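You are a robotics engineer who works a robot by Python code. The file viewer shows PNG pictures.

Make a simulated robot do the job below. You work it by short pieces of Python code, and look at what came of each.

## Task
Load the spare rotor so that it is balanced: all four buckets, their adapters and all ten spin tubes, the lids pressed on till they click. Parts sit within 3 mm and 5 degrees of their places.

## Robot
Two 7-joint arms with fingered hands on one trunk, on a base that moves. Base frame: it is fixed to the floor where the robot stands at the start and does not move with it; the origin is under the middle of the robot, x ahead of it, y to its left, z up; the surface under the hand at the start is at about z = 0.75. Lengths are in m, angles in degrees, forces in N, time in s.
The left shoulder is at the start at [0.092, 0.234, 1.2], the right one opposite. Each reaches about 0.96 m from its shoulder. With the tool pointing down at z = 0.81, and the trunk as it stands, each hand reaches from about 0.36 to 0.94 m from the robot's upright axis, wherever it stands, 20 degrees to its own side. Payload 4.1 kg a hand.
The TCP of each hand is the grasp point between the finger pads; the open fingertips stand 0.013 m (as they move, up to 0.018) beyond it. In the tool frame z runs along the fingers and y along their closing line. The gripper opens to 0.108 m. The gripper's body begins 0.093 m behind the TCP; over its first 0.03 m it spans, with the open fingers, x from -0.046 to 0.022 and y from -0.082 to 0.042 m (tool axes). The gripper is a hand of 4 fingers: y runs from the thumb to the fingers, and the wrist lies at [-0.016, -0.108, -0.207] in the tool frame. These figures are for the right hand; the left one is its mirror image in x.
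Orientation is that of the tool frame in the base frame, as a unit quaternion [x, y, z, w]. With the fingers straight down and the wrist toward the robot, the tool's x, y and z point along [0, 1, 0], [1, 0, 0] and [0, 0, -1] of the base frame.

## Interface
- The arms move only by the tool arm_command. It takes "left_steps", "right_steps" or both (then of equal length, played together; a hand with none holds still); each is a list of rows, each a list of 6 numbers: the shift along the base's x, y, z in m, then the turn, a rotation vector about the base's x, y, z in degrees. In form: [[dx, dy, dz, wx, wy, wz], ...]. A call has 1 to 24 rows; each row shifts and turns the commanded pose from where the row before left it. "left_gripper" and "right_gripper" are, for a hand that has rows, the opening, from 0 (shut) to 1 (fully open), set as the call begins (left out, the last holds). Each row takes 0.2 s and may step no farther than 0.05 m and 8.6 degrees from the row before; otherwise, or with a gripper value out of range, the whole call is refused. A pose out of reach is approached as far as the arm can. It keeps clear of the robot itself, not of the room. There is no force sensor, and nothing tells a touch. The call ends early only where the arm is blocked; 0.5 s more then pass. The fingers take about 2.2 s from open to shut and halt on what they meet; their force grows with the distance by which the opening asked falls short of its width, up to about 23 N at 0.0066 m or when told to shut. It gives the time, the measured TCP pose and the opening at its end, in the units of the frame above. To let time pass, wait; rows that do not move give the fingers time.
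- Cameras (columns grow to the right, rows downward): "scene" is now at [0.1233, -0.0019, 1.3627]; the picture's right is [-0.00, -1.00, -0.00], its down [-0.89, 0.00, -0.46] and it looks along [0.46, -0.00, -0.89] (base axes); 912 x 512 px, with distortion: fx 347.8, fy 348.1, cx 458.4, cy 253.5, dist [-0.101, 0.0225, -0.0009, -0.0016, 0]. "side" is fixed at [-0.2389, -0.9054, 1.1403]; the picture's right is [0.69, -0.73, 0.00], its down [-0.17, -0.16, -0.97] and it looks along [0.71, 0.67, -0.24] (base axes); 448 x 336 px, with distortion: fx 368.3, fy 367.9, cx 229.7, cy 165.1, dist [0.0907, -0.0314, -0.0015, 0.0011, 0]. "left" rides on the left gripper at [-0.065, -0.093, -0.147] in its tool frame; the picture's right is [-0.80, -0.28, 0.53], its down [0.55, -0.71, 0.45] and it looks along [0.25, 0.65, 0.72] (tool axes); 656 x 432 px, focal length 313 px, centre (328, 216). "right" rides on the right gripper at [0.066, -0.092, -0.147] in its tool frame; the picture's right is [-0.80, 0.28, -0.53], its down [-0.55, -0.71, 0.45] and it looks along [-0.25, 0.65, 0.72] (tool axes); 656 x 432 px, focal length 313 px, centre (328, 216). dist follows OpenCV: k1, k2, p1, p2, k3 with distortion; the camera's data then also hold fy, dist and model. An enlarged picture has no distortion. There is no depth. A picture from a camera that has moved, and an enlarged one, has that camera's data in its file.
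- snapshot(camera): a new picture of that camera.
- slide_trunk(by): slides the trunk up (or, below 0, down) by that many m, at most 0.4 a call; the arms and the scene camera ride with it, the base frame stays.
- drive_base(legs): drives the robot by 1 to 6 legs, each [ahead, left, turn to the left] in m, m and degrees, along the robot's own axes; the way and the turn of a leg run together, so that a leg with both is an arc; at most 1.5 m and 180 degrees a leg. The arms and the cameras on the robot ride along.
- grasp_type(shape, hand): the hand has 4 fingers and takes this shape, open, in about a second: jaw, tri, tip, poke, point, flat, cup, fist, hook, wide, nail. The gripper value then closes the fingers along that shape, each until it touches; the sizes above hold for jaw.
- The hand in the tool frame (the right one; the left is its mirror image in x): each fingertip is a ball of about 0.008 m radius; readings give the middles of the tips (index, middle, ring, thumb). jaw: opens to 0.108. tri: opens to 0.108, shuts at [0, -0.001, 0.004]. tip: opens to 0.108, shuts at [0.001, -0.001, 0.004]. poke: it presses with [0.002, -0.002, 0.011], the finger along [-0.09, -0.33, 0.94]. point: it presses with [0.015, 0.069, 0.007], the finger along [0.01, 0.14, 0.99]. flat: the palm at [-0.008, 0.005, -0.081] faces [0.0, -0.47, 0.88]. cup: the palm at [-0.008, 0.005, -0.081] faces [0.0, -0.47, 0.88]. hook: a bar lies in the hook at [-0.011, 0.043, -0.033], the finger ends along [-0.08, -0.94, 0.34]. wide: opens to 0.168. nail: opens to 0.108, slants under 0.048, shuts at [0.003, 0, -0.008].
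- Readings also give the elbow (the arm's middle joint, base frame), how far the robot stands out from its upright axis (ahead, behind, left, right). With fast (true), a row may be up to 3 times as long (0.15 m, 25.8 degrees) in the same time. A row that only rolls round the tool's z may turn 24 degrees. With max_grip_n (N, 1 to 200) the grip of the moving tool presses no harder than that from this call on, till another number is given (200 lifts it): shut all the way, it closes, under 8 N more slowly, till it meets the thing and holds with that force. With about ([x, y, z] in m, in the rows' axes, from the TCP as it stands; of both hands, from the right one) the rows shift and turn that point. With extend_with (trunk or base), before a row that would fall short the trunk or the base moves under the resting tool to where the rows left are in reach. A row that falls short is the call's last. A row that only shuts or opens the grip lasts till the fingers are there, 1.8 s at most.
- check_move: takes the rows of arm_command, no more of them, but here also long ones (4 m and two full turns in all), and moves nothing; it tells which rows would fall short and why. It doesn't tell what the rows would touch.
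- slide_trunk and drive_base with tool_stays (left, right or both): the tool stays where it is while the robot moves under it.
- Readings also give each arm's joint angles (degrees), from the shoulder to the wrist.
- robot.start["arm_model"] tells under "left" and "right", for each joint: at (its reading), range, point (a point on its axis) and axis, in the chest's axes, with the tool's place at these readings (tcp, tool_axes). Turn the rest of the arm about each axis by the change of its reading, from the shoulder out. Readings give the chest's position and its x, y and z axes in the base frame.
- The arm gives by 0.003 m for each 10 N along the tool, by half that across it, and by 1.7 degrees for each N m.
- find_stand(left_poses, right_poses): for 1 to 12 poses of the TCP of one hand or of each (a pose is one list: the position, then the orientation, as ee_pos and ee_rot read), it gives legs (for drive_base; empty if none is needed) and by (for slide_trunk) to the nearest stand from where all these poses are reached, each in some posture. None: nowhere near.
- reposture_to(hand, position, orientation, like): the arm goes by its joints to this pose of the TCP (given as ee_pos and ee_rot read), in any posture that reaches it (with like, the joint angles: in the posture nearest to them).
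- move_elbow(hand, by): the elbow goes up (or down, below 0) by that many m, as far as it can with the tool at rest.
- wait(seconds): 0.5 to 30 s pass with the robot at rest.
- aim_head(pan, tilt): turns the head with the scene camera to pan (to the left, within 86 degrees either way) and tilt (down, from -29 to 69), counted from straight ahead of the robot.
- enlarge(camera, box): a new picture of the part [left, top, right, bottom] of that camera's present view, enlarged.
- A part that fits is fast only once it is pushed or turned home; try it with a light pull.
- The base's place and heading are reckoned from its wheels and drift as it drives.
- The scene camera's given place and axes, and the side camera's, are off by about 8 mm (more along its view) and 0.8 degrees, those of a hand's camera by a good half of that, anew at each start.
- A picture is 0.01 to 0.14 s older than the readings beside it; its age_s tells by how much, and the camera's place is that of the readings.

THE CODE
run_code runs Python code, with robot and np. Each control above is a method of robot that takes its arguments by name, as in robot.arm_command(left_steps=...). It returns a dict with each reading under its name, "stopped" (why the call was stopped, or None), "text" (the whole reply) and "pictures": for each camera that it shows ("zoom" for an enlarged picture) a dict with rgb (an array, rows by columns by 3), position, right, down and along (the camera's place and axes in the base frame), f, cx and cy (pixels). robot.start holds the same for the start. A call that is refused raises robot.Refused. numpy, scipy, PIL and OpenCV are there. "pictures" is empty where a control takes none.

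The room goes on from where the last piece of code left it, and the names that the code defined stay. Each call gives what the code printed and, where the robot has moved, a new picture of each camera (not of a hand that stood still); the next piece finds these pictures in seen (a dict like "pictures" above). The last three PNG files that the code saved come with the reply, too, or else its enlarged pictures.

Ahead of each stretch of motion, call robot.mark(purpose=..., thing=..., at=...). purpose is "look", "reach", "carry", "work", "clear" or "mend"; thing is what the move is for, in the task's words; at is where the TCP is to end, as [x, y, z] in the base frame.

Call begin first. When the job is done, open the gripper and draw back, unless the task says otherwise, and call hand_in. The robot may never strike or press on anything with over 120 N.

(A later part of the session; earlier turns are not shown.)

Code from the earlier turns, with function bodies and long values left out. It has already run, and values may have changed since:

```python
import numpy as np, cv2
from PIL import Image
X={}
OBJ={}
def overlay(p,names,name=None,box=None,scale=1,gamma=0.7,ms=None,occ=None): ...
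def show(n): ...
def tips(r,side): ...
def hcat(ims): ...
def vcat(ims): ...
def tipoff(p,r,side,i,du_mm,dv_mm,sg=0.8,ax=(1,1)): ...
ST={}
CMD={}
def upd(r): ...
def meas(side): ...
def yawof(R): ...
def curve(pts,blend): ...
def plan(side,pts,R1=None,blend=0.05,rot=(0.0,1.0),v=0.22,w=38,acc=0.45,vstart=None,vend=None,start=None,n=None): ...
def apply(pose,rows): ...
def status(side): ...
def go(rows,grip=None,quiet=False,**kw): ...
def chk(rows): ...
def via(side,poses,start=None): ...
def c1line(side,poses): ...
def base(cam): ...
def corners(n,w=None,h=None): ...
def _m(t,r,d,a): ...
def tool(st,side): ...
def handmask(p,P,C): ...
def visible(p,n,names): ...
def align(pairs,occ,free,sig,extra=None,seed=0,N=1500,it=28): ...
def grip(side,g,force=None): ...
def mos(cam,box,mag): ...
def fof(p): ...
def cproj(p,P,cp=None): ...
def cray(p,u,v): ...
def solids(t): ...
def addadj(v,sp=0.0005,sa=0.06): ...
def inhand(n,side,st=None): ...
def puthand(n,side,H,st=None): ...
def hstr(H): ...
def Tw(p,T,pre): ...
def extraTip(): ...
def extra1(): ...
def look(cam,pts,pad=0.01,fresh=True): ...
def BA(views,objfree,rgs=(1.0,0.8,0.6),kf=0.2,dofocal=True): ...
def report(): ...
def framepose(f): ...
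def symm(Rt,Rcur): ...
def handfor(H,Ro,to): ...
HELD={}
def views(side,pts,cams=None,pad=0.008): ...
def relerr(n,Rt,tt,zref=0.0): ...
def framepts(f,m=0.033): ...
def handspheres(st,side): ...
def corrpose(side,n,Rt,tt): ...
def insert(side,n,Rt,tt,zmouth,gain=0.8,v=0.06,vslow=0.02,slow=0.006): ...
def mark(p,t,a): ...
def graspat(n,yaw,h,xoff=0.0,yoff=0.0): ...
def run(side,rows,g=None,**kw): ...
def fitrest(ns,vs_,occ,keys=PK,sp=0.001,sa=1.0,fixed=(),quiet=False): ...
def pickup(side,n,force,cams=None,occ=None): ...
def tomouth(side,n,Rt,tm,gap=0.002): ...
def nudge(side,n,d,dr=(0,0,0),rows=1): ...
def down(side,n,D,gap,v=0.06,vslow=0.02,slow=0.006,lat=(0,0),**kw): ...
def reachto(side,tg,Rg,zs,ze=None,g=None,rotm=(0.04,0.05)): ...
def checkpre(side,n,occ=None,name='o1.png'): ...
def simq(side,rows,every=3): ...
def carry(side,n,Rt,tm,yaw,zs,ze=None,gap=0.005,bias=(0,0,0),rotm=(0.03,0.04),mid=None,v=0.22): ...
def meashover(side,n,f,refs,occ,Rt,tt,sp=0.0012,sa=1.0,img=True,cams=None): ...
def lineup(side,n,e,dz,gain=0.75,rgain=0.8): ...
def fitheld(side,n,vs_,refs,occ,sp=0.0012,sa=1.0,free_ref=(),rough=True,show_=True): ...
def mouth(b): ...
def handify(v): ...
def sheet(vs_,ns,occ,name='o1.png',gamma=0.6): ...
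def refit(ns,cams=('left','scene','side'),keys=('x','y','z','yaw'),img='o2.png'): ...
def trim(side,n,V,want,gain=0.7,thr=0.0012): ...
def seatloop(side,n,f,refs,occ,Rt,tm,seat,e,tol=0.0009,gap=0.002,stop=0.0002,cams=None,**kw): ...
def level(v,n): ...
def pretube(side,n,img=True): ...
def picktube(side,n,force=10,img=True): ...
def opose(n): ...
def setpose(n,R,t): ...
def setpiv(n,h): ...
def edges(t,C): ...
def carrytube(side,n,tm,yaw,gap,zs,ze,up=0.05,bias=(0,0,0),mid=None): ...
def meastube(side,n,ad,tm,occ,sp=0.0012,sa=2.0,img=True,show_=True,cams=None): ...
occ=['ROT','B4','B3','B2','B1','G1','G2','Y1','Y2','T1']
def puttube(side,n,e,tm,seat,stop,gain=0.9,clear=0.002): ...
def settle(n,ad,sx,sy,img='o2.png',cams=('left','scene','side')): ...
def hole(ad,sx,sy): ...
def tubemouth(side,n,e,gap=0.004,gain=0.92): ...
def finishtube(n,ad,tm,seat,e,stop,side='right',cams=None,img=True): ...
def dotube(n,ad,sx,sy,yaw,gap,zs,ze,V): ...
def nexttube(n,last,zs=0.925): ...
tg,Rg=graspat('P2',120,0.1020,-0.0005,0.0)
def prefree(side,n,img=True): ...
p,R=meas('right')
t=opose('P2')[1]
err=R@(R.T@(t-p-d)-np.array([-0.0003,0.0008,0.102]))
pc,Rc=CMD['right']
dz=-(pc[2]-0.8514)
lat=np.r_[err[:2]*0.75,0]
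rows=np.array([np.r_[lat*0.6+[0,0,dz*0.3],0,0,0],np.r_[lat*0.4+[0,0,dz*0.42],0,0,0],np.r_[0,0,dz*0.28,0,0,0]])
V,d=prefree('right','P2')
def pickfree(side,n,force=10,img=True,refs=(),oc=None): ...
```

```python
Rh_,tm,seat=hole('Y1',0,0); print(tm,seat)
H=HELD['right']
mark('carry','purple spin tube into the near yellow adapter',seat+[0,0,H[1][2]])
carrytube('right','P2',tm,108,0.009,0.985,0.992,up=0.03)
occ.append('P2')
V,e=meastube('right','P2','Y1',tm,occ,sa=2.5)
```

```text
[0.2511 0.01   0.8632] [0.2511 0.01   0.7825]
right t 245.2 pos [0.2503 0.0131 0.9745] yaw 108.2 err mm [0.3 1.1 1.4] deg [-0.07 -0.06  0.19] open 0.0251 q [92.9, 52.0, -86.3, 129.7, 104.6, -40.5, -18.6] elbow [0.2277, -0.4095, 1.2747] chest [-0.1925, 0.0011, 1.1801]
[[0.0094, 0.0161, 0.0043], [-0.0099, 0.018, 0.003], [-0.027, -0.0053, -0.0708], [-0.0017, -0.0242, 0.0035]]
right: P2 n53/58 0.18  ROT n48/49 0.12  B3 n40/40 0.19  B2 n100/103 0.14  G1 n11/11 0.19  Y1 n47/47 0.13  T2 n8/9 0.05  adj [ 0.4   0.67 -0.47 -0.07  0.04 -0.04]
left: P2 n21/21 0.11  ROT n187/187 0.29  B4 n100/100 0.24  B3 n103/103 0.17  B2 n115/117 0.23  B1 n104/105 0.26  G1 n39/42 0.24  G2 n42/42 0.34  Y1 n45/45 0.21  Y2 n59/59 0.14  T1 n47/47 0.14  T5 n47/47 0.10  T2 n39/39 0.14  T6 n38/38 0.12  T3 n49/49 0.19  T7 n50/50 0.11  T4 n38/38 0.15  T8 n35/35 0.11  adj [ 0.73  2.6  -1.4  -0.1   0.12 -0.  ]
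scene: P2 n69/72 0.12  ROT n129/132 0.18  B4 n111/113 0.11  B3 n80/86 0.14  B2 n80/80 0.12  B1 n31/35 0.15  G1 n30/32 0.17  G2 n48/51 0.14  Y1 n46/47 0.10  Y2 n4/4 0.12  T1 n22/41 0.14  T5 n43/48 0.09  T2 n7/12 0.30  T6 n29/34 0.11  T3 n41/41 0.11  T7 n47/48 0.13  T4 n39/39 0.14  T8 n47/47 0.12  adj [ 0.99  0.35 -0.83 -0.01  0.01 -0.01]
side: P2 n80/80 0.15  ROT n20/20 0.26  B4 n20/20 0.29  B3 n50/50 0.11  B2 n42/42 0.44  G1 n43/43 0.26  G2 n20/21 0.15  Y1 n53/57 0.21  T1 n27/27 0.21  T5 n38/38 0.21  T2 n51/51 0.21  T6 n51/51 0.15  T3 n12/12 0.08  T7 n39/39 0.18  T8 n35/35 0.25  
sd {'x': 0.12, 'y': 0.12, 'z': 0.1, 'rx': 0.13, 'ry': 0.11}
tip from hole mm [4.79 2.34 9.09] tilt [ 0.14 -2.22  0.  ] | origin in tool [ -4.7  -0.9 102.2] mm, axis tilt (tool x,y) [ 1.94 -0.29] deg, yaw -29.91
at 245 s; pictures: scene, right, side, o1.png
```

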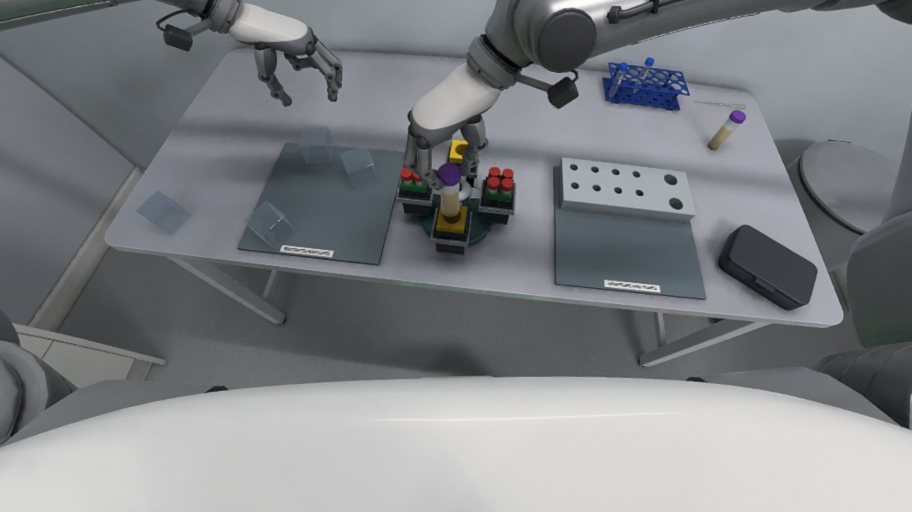

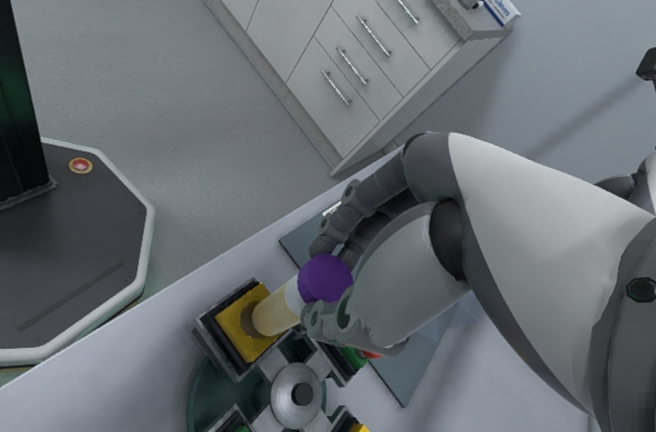

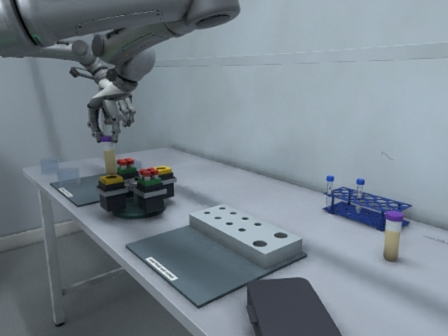

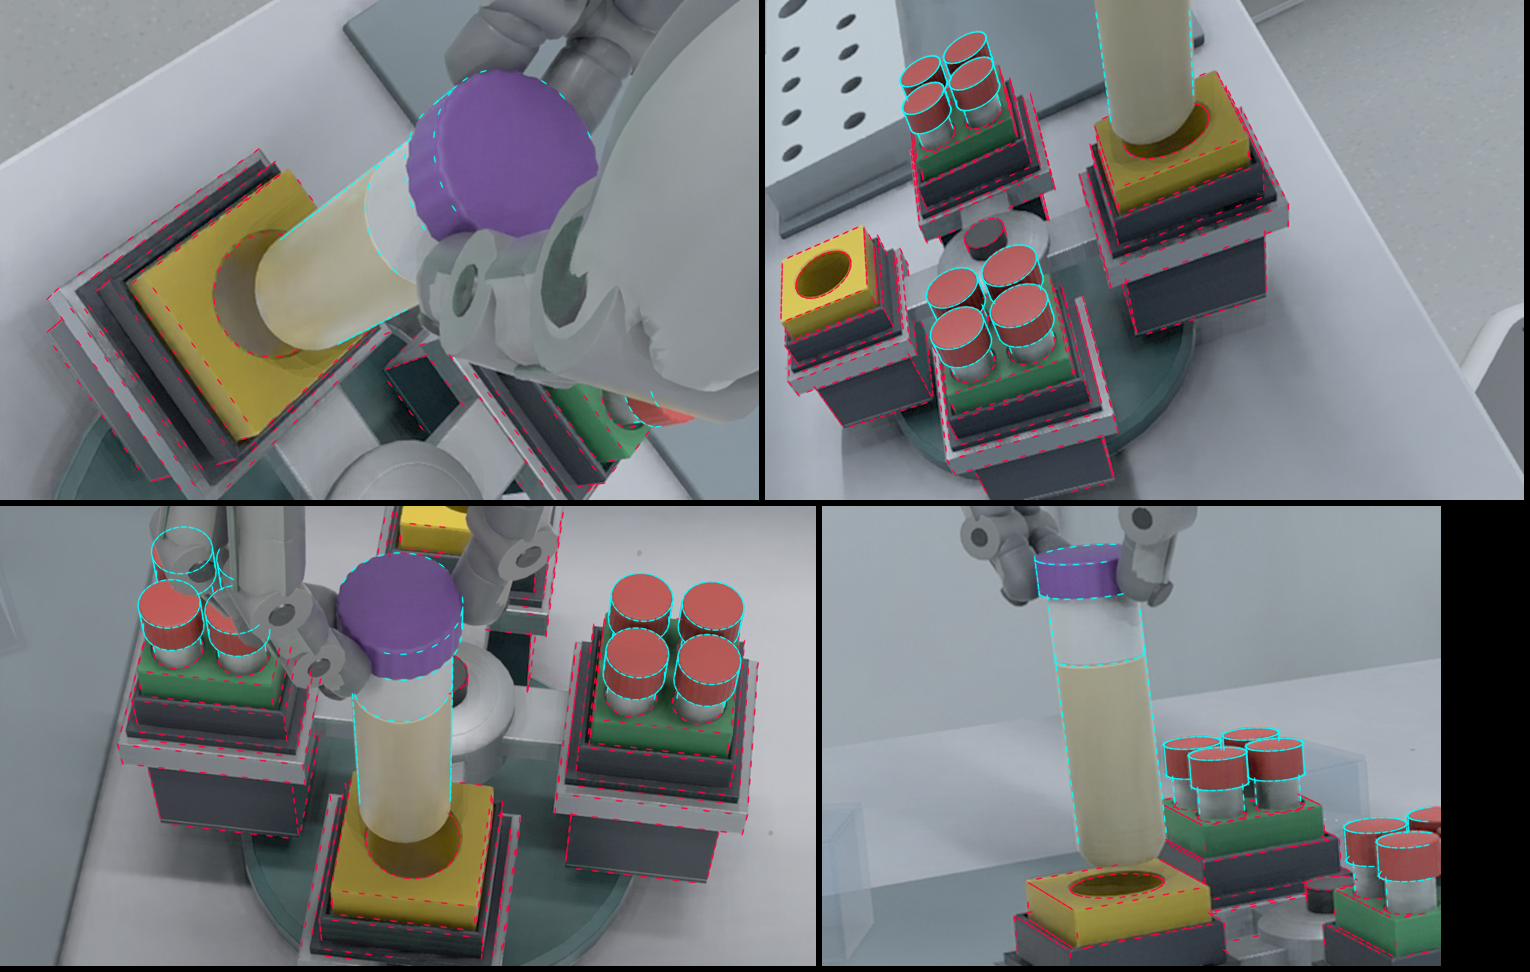

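```python
ok=finishtube('P2','Y1',tm,seat,e,0.0008); print(ok)
```

```text
tip from hole mm [ 0.67 -1.51  2.25] tilt [-0.04 -0.07  0.  ] | origin in tool [ -3.7  -0.8 101.5] mm, axis tilt (tool x,y) [ 2.08 -0.31] deg, yaw -29.89
right t 248.8 pos [0.2491 0.0126 0.8844] yaw 108.2 err mm [ 0.3  1.3 -1.6] deg [-0.21  0.05  0.18] open 0.0246 q [84.3, 47.5, -92.3, 125.9, 95.3, -36.5, -19.8] elbow [0.2448, -0.3995, 1.2173] chest [-0.1936, 0.0017, 1.1847]
tip from hole mm [  0.06   0.97 -80.27] tilt [ 0.4   1.26 -0.  ] | origin in tool [ -3.5  -0.4 101.4] mm, axis tilt (tool x,y) [ 0.96 -1.14] deg, yaw -29.86
above seat mm 0.4
True
at 249 s; pictures: scene, right, side, o1.png
```

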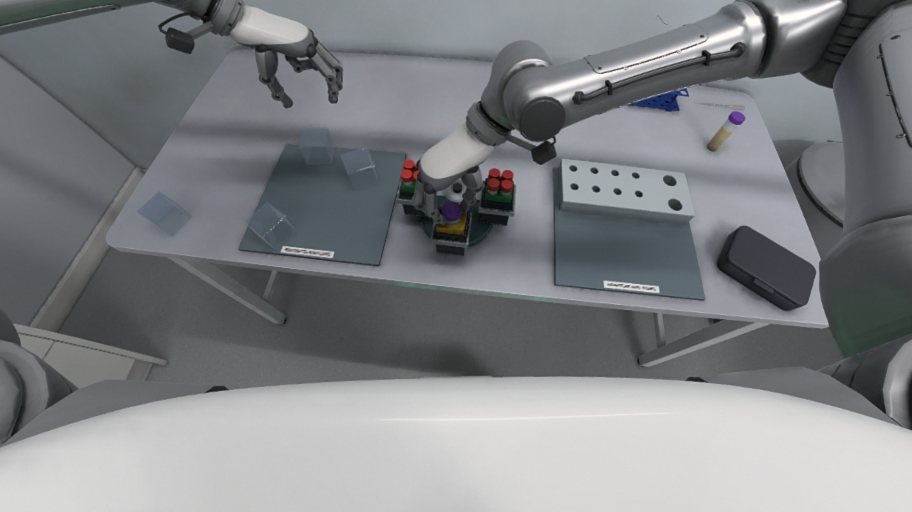

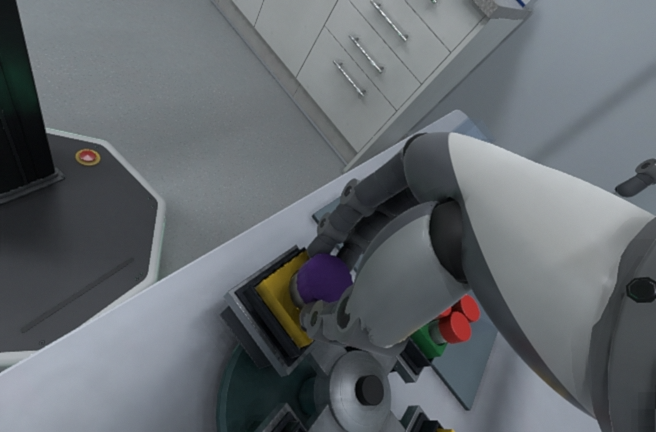

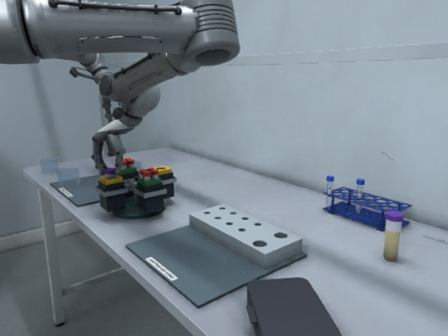

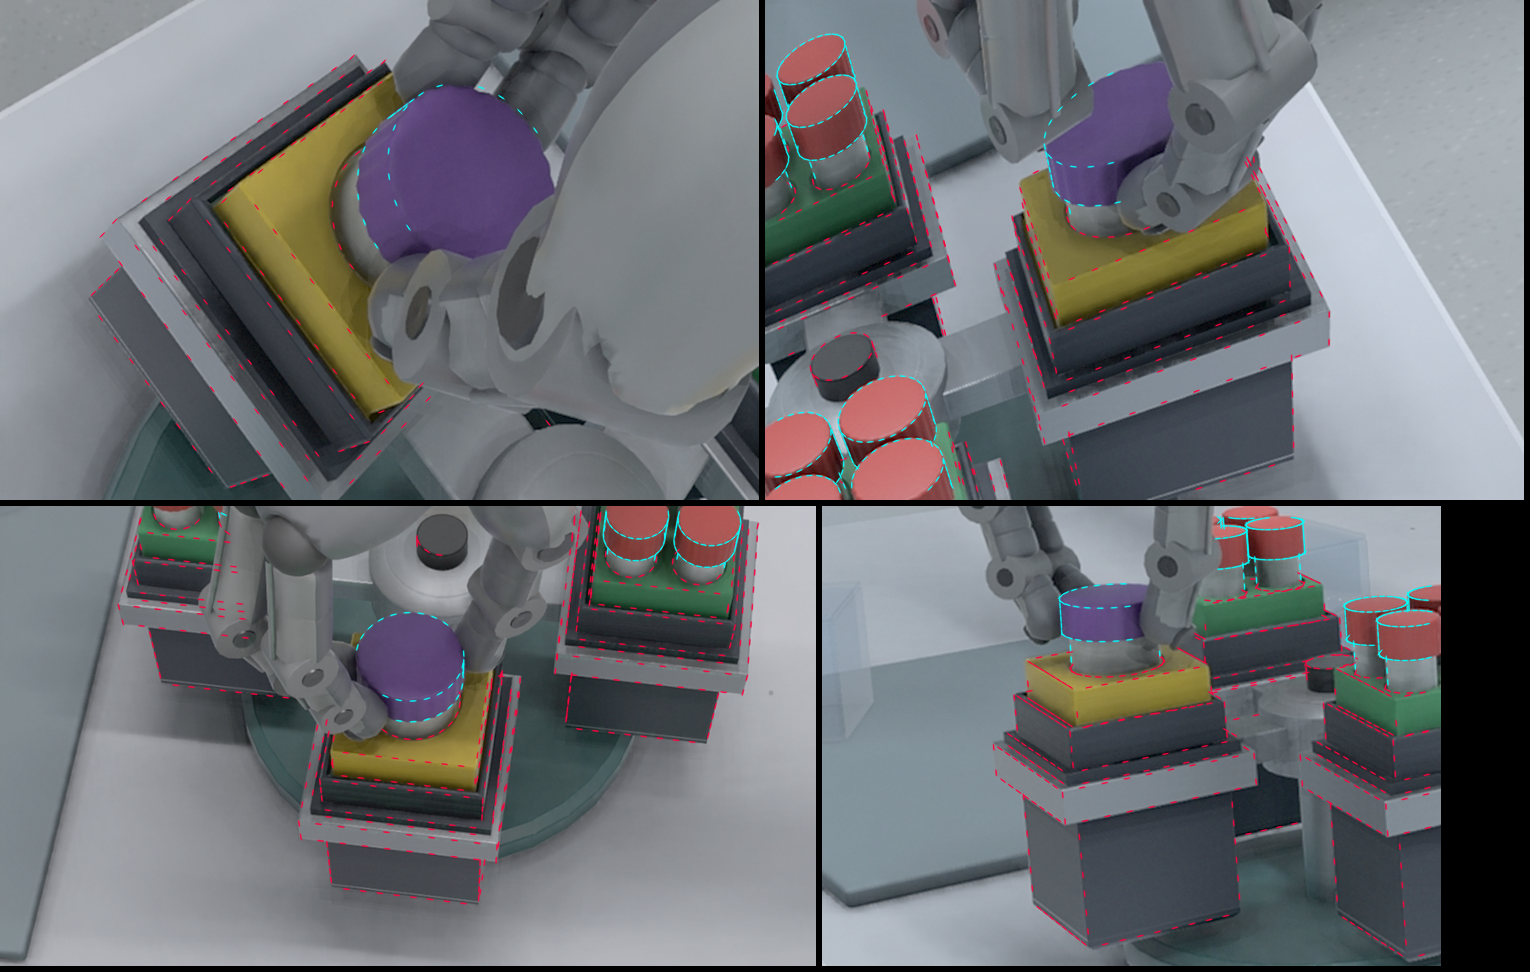

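```python
pts=np.array([[0.42,-0.78,0.75],[0.75,-0.78,0.75],[0.75,-0.4,0.87],[0.42,-0.4,0.75]])
W=[look('side',pts,0.0)]
print(W[0].keys())
tg,Rg=graspat('P1',5,0.102,-0.0003,0.0008); print(tg)
p0=CMD['right'][0]
rows=plan('right',[[p0[0],p0[1],0.955],[tg[0],tg[1],0.94],tg+[0,0,0.022]],Rg,blend=[(0.04,0.08),(0.08,0.04)],rot=('m',0.04,0.03),vend=(0.07,0.015),vstart=(0.1,0.01))
print(len(rows)); print(chk({'right':rows[:24]}))
simq('right',rows)
Image.fromarray(overlay(W[0],['P1'],scale=1)).save('o1.png')
```

```text
dict_keys(['position', 'right', 'down', 'along', 'f', 'cx', 'cy', 'age_s', 'rgb', 'cam', 'st', 'base'])
[ 0.536  -0.6483  0.8516]
22
every row is in reach
right fingertips at the last pose, as now bent (base frame): [[0.552, -0.636, 0.869], [0.556, -0.655, 0.869], [0.534, -0.675, 0.944], [0.512, -0.652, 0.87]]
0 [0.2488 0.0113 0.897 ] [ 85.  48. -91. 125.  98. -37. -21.] 0.0
3 [ 0.2782 -0.0561  0.9534] [ 87.  60. -87. 128. 107. -41. -24.] 0.0
6 [ 0.3287 -0.1723  0.9508] [ 83.  74. -88. 125. 109. -39. -26.] 0.0
9 [ 0.3793 -0.2884  0.9482] [ 81.  83. -90. 117. 109. -37. -23.] 0.0
12 [ 0.4299 -0.4046  0.9455] [ 79.  87. -92. 105. 109. -34. -16.] 0.0
15 [ 0.4804 -0.5208  0.9429] [ 77.  85. -93.  88. 111. -34. -12.] 0.0
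18 [ 0.53   -0.6347  0.9273] [ 72.  74. -88.  57. 119. -39. -20.] 0.0
21 [ 0.536  -0.6483  0.8736] [ 67.  68. -85.  47. 121. -38. -24.] 0.0002
at 249 s; pictures: scene, side, o1.png
```

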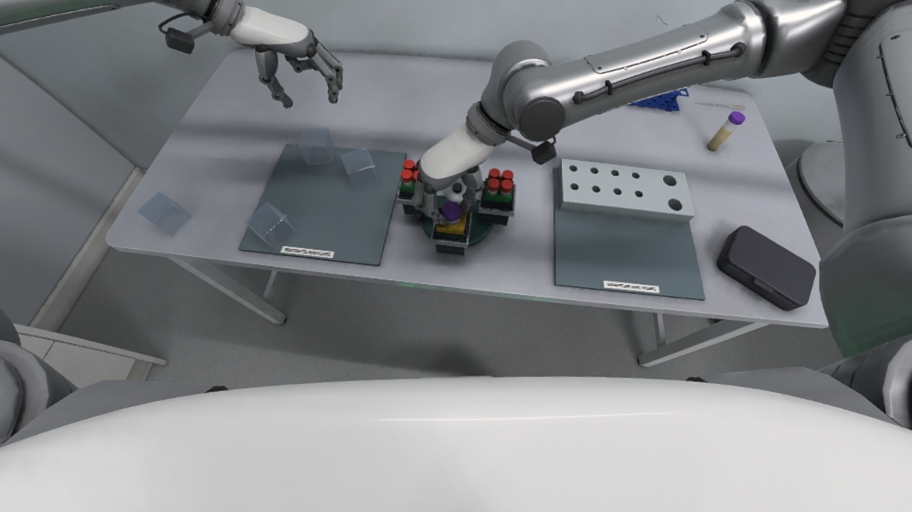

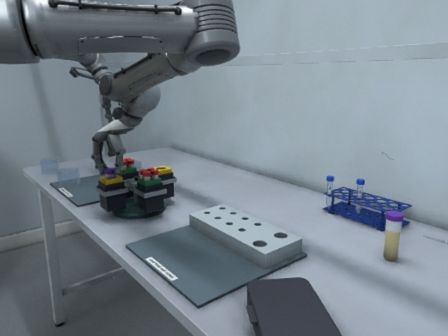

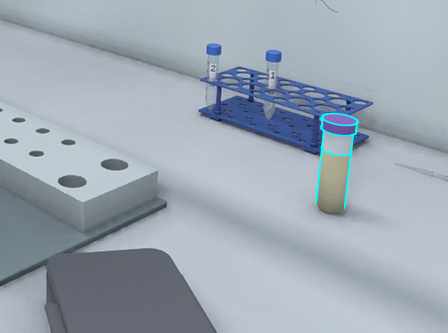

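```python
p0=CMD['right'][0]
mark('clear','purple spin tube in the near yellow adapter',p0+[0,0,0.07])
grip('right',0.052/0.108)
mark('reach','second purple spin tube',tg)
run('right',rows)
settle('P2','Y1',0,0)
V,d=prefree('right','P1')
```

```text
t 250.4 open 0.0509 [[0.0087, 0.0335, 0.0044], [-0.0091, 0.0332, 0.0055], [-0.0268, -0.0081, -0.0595], [-0.0032, -0.0353, 0.0029]] [0.2492 0.0126 0.8848]
right t 255.9 pos [ 0.5368 -0.6472  0.8716] yaw 5.3 err mm [ 0.8  1.1 -2. ] deg [-0.18  0.32  0.27] open 0.0508 q [67.1, 71.0, -85.7, 51.6, 119.2, -36.4, -21.0] elbow [0.1316, -0.538, 1.1895] chest [-0.1922, -0.0008, 1.1816]
settled:  {'P2': [-0.7, -0.1, 0.0]} Y1 x=0.2510 y=0.0102 z=0.7787 rx=0.00 ry=0.00 yaw=-8.15
adj [ 1.56 -0.06 -0.26] true in-hand origin in tool [ -0.8  -1.  121.7] mm, axis tilt (tool x,y) [-0.15 -0.33] deg, yaw -5.13
at 256 s; pictures: scene, right, side, o2.png, o1.png
```

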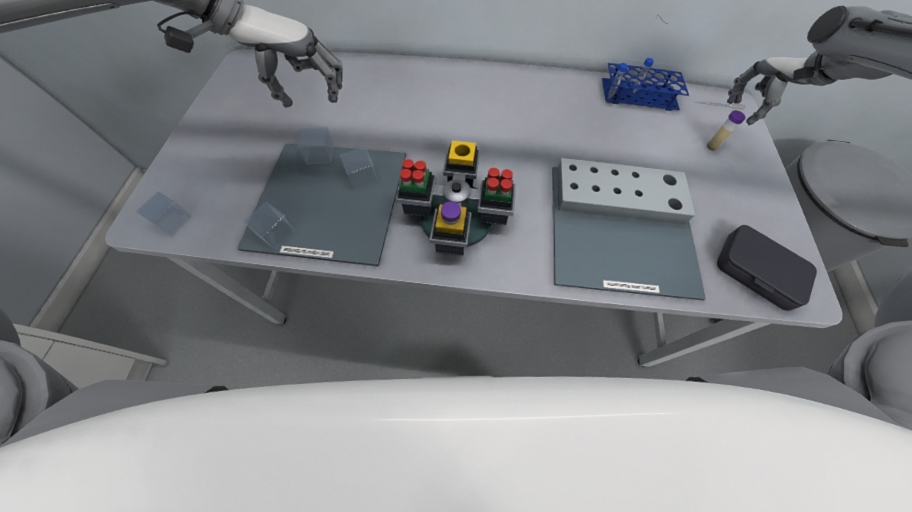

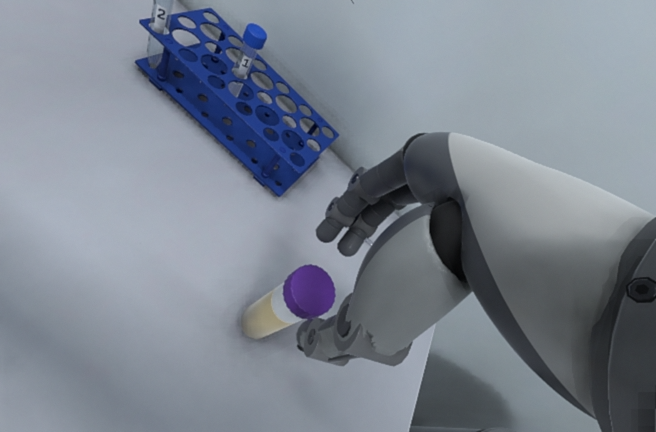

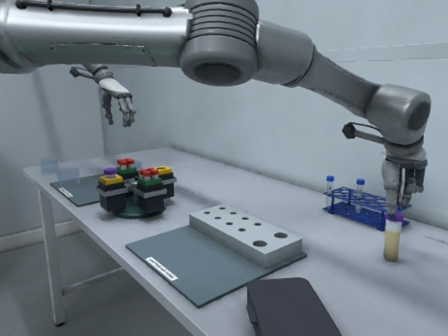

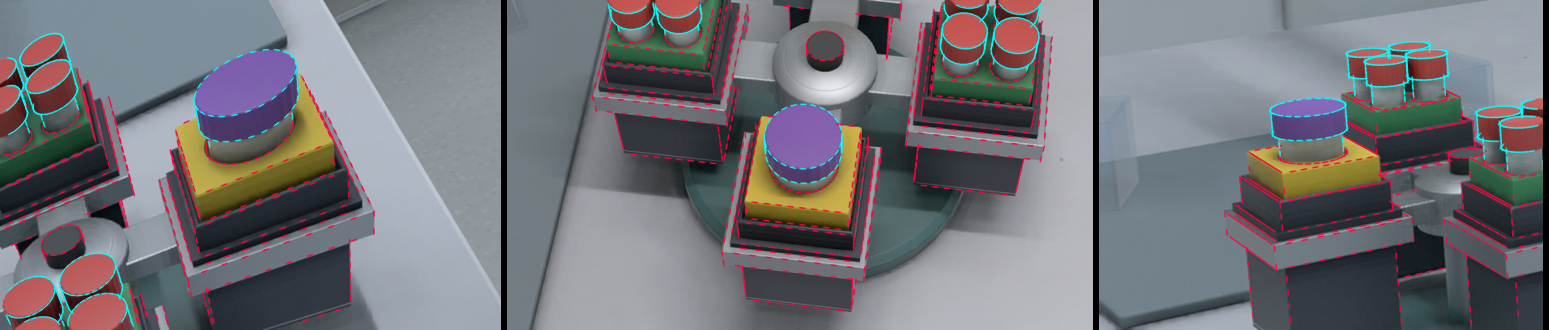

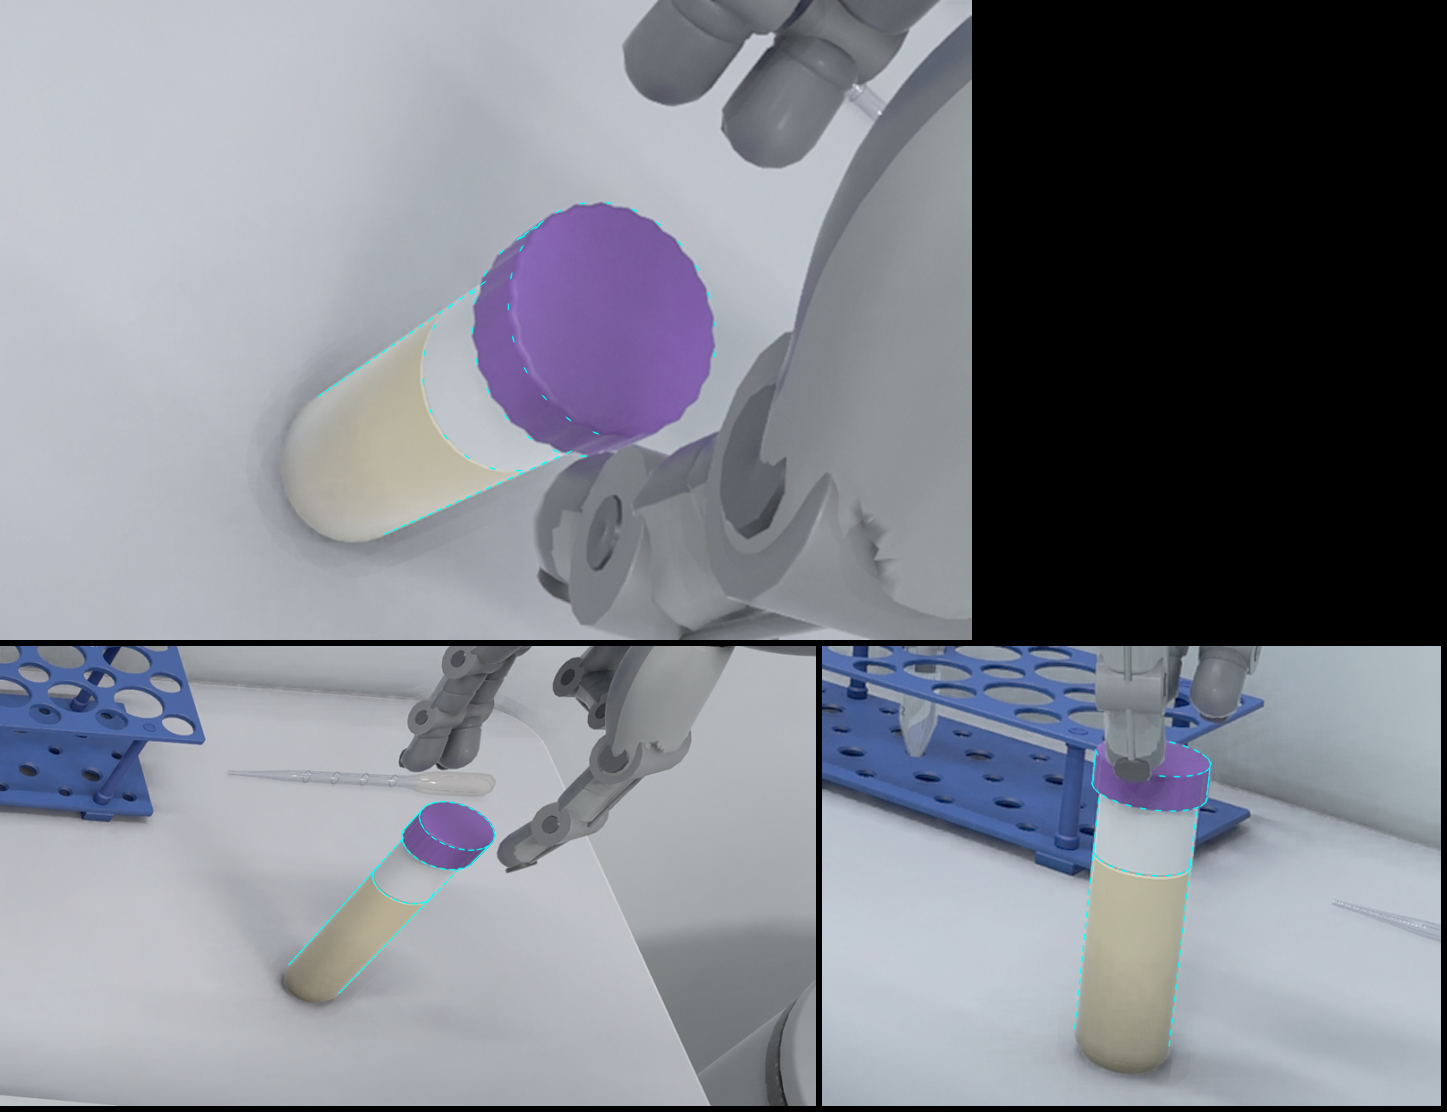

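```python
dz=-0.0196
rows=np.array([np.r_[0,0,dz*0.3,0,0,0],np.r_[0,0,dz*0.42,0,0,0],np.r_[0,0,dz*0.28,0,0,0]])
run('right',rows)
V,d=prefree('right','P1')
p,R=meas('right'); t=opose('P1')[1]; ih=R.T@(t-p-d)
if abs(ih[0])<0.0025 and abs(ih[1]+0.001)<0.002 and abs(ih[2]-0.102)<0.0018:
    V=pickfree('right','P1',10); print(show('P1'))
```

```text
right t 256.9 pos [ 0.538  -0.6481  0.8521] yaw 5.3 err mm [ 2.   0.2 -1.9] deg [-0.09  0.24  0.27] open 0.0508 q [65.0, 69.4, -84.2, 49.7, 119.6, -35.7, -22.6] elbow [0.1338, -0.5329, 1.1758] chest [-0.1921, -0.0008, 1.1816]
adj [ 0.24  0.5  -0.13] true in-hand origin in tool [ -0.7  -1.1 102.4] mm, axis tilt (tool x,y) [-0.07 -0.25] deg, yaw -5.12
t 258.6 open 0.025 [[0.0102, 0.0176, 0.0051], [-0.0099, 0.019, 0.0041], [-0.0271, -0.0079, -0.0642], [-0.0009, -0.0243, 0.0038]] [ 0.5379 -0.6483  0.852 ]
right: P1 n63/63 0.08  adj [ 0.08  0.11 -0.23 -0.03 -0.02  0.  ]
scene: P1 n78/78 0.07  adj [ 0.05 -0.08 -0.02  0.01 -0.   -0.  ]
side: P1 n72/73 0.21  
sd {'x': 0.71, 'y': 0.26, 'z': 0.31, 'rx': 0.1, 'ry': 0.15}
origin in tool [ -0.4  -1.7 102.2] mm, axis tilt (tool x,y) [-0.04  0.35] deg, yaw -5.12
P1 x=0.5359 y=-0.6489 z=0.7496 rx=-0.09 ry=0.59 yaw=0.14
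at 259 s; pictures: scene, right, side, o1.png
```

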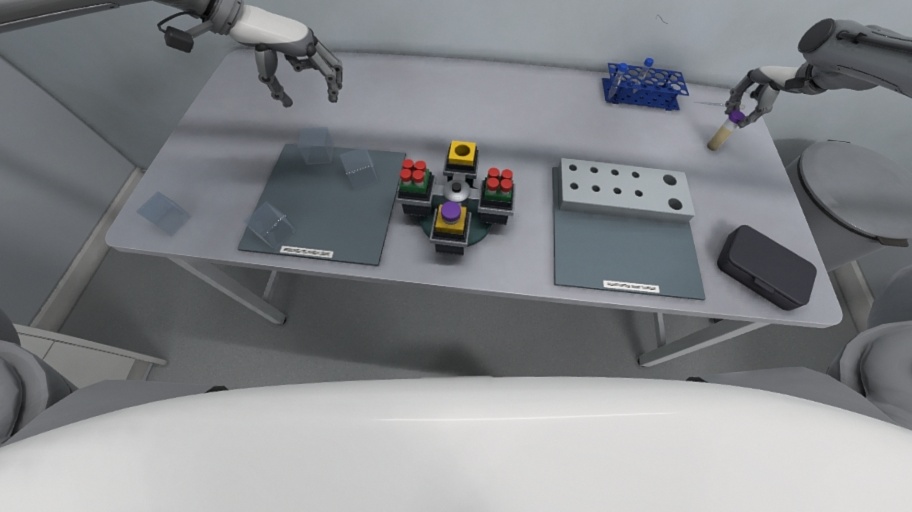

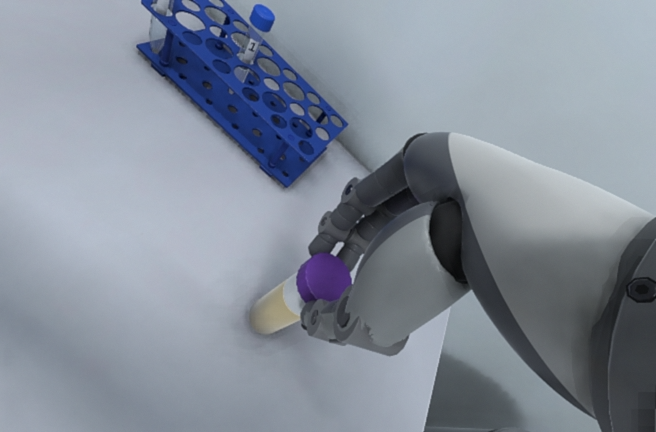

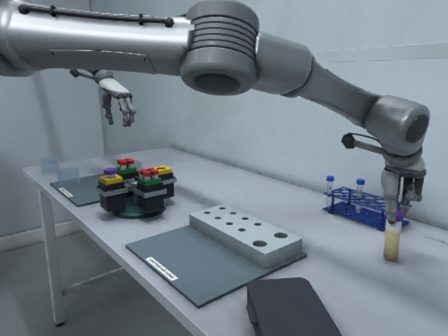

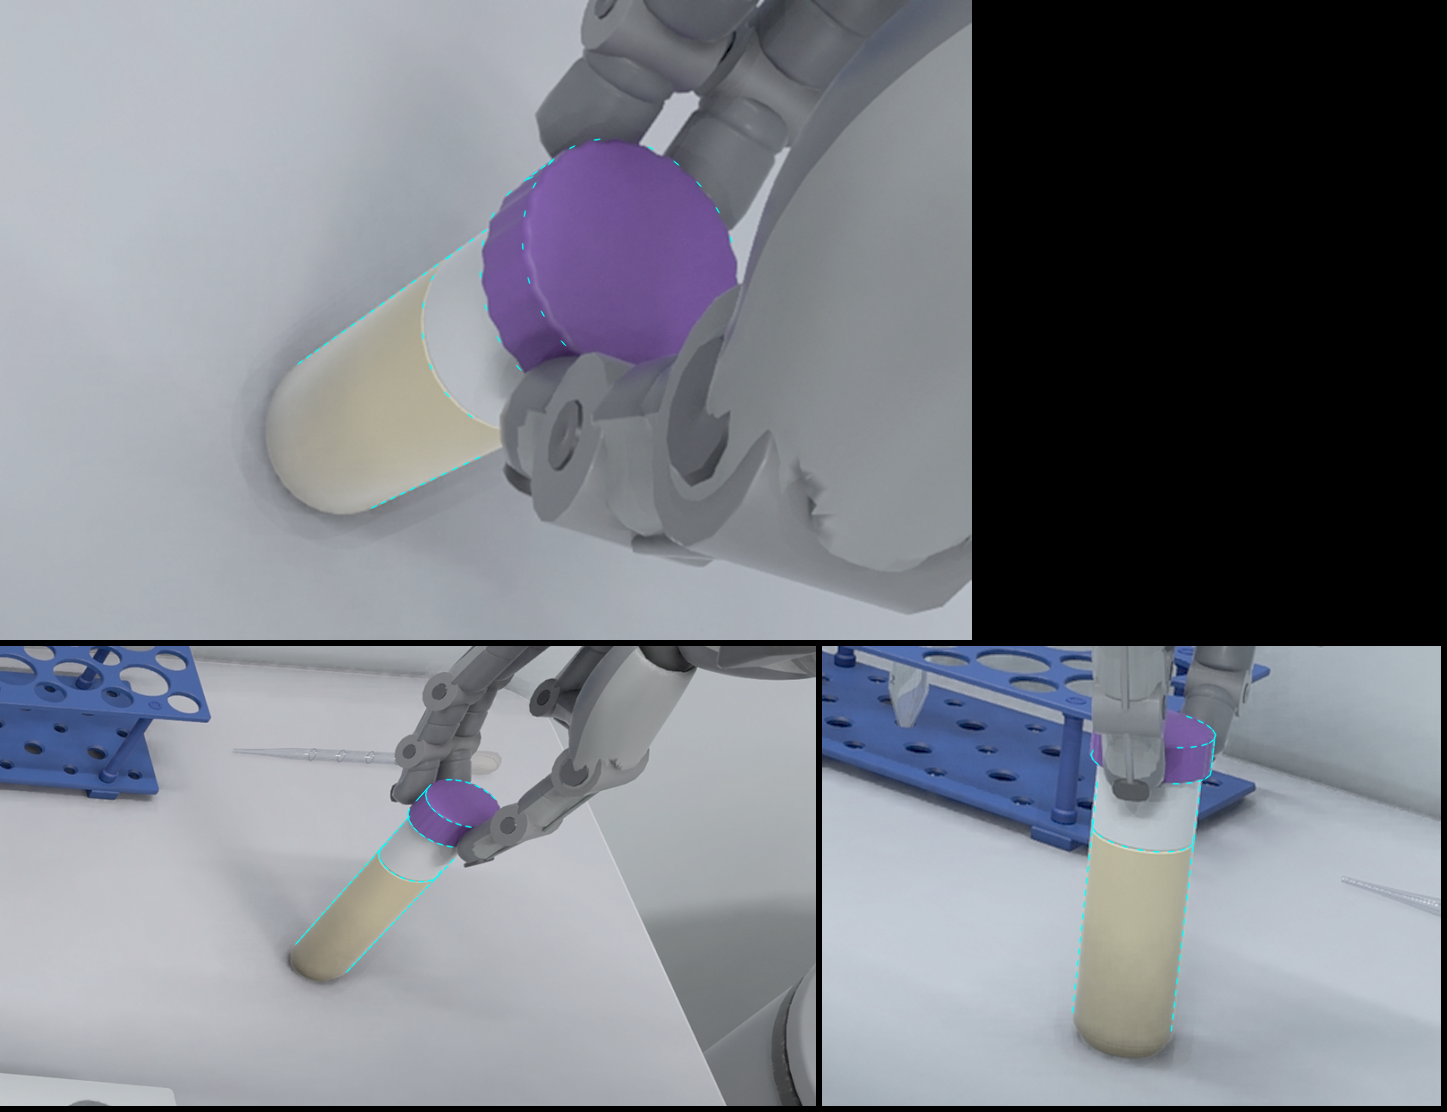

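```python
Rh_,tm,seat=hole('Y2',0,0); print(tm,seat)
H=HELD['right']
mark('carry','second purple spin tube into the far yellow adapter',seat+[0,0,H[1][2]])
carrytube('right','P1',tm,68,0.009,0.945,0.995,up=0.03)
occ.append('P1')
V,e=meastube('right','P1','Y2',tm,occ,sa=2.5,show_=False)
```

```text
[ 0.4024 -0.0113  0.8632] [ 0.4024 -0.0113  0.7825]
right t 263.9 pos [ 0.405  -0.0104  0.9743] yaw 68.1 err mm [ 2.5 -0.5 -0. ] deg [ 0.06 -0.04  0.1 ] open 0.0246 q [93.4, 53.1, -93.9, 116.3, 81.5, -34.0, 20.4] elbow [0.2238, -0.4106, 1.2776] chest [-0.192, 0.0017, 1.1799]
[[0.0095, 0.0185, 0.0038], [-0.0088, 0.0194, 0.0041], [-0.0271, -0.0051, -0.0713], [-0.0009, -0.0243, 0.0038]]
tip from hole mm [2.05 0.95 8.63] tilt [-0.05  0.4   0.  ] | origin in tool [  0.6  -0.8 102.5] mm, axis tilt (tool x,y) [-0.4   0.55] deg, yaw -5.12
at 264 s; pictures: scene, right, side, o1.png
```

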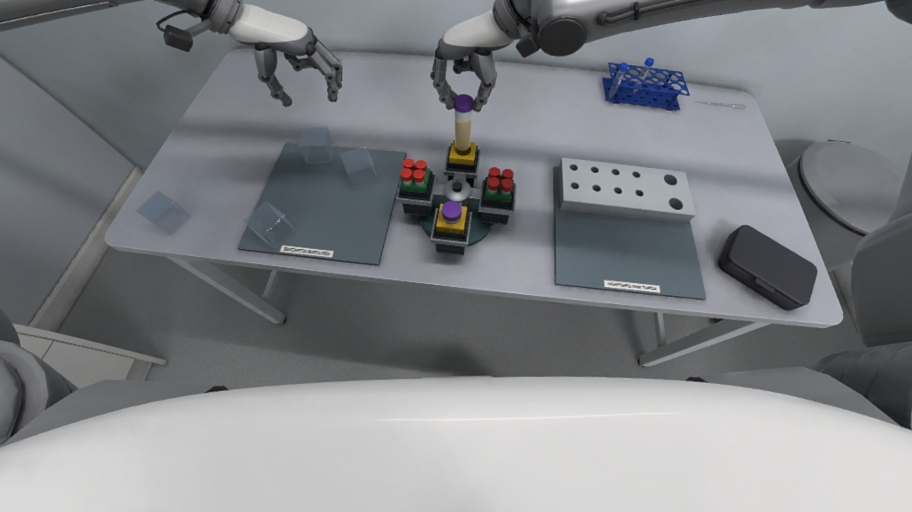

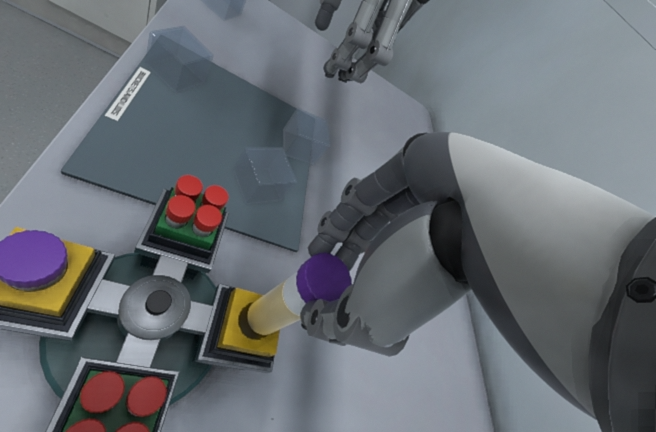

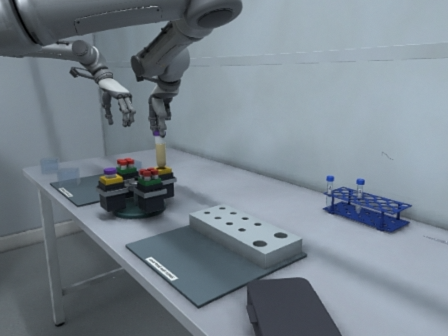

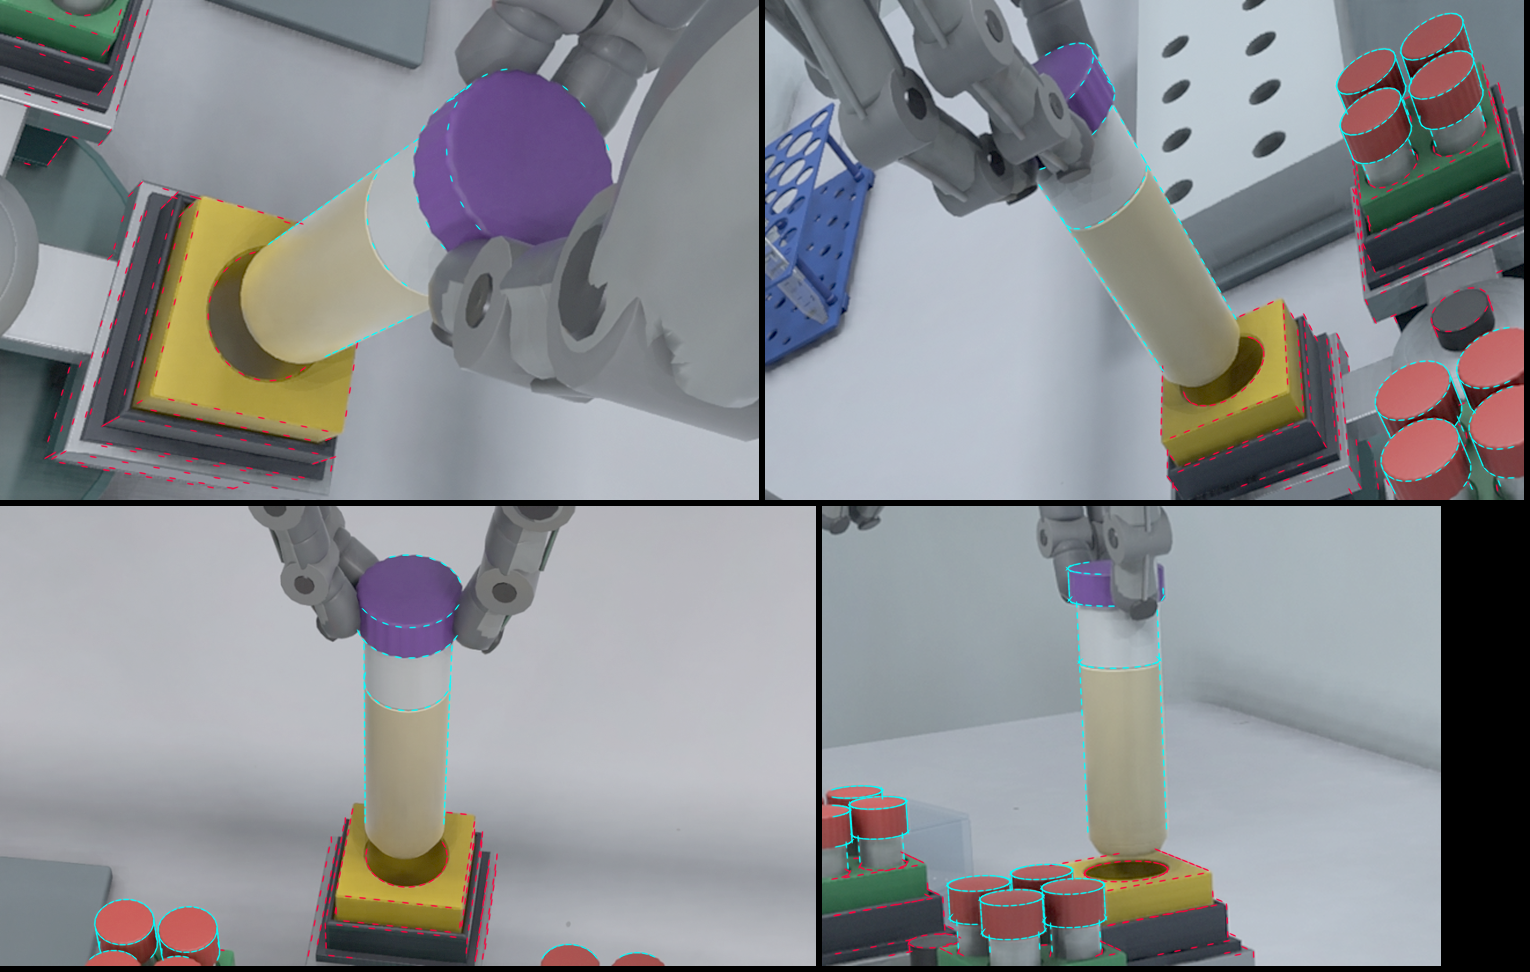

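```python
ok=finishtube('P1','Y2',tm,seat,e,0.001); print(ok)
```

```text
right t 266.6 pos [ 0.4009 -0.0089  0.8848] yaw 68.2 err mm [ 0.8  1.9 -1.2] deg [-0.13  0.11  0.21] open 0.0251 q [83.6, 49.3, -96.4, 113.8, 65.4, -30.9, 26.6] elbow [0.2345, -0.4127, 1.2116] chest [-0.1922, 0.0018, 1.1799]
tip from hole mm [ -0.65   1.46 -80.5 ] tilt [ 0.3  -0.07  0.  ] | origin in tool [ -0.6  -0.6 102.1] mm, axis tilt (tool x,y) [-0.34 -0.01] deg, yaw -5.24
above seat mm 0.2
True
at 267 s; pictures: scene, right, side, o1.png
```

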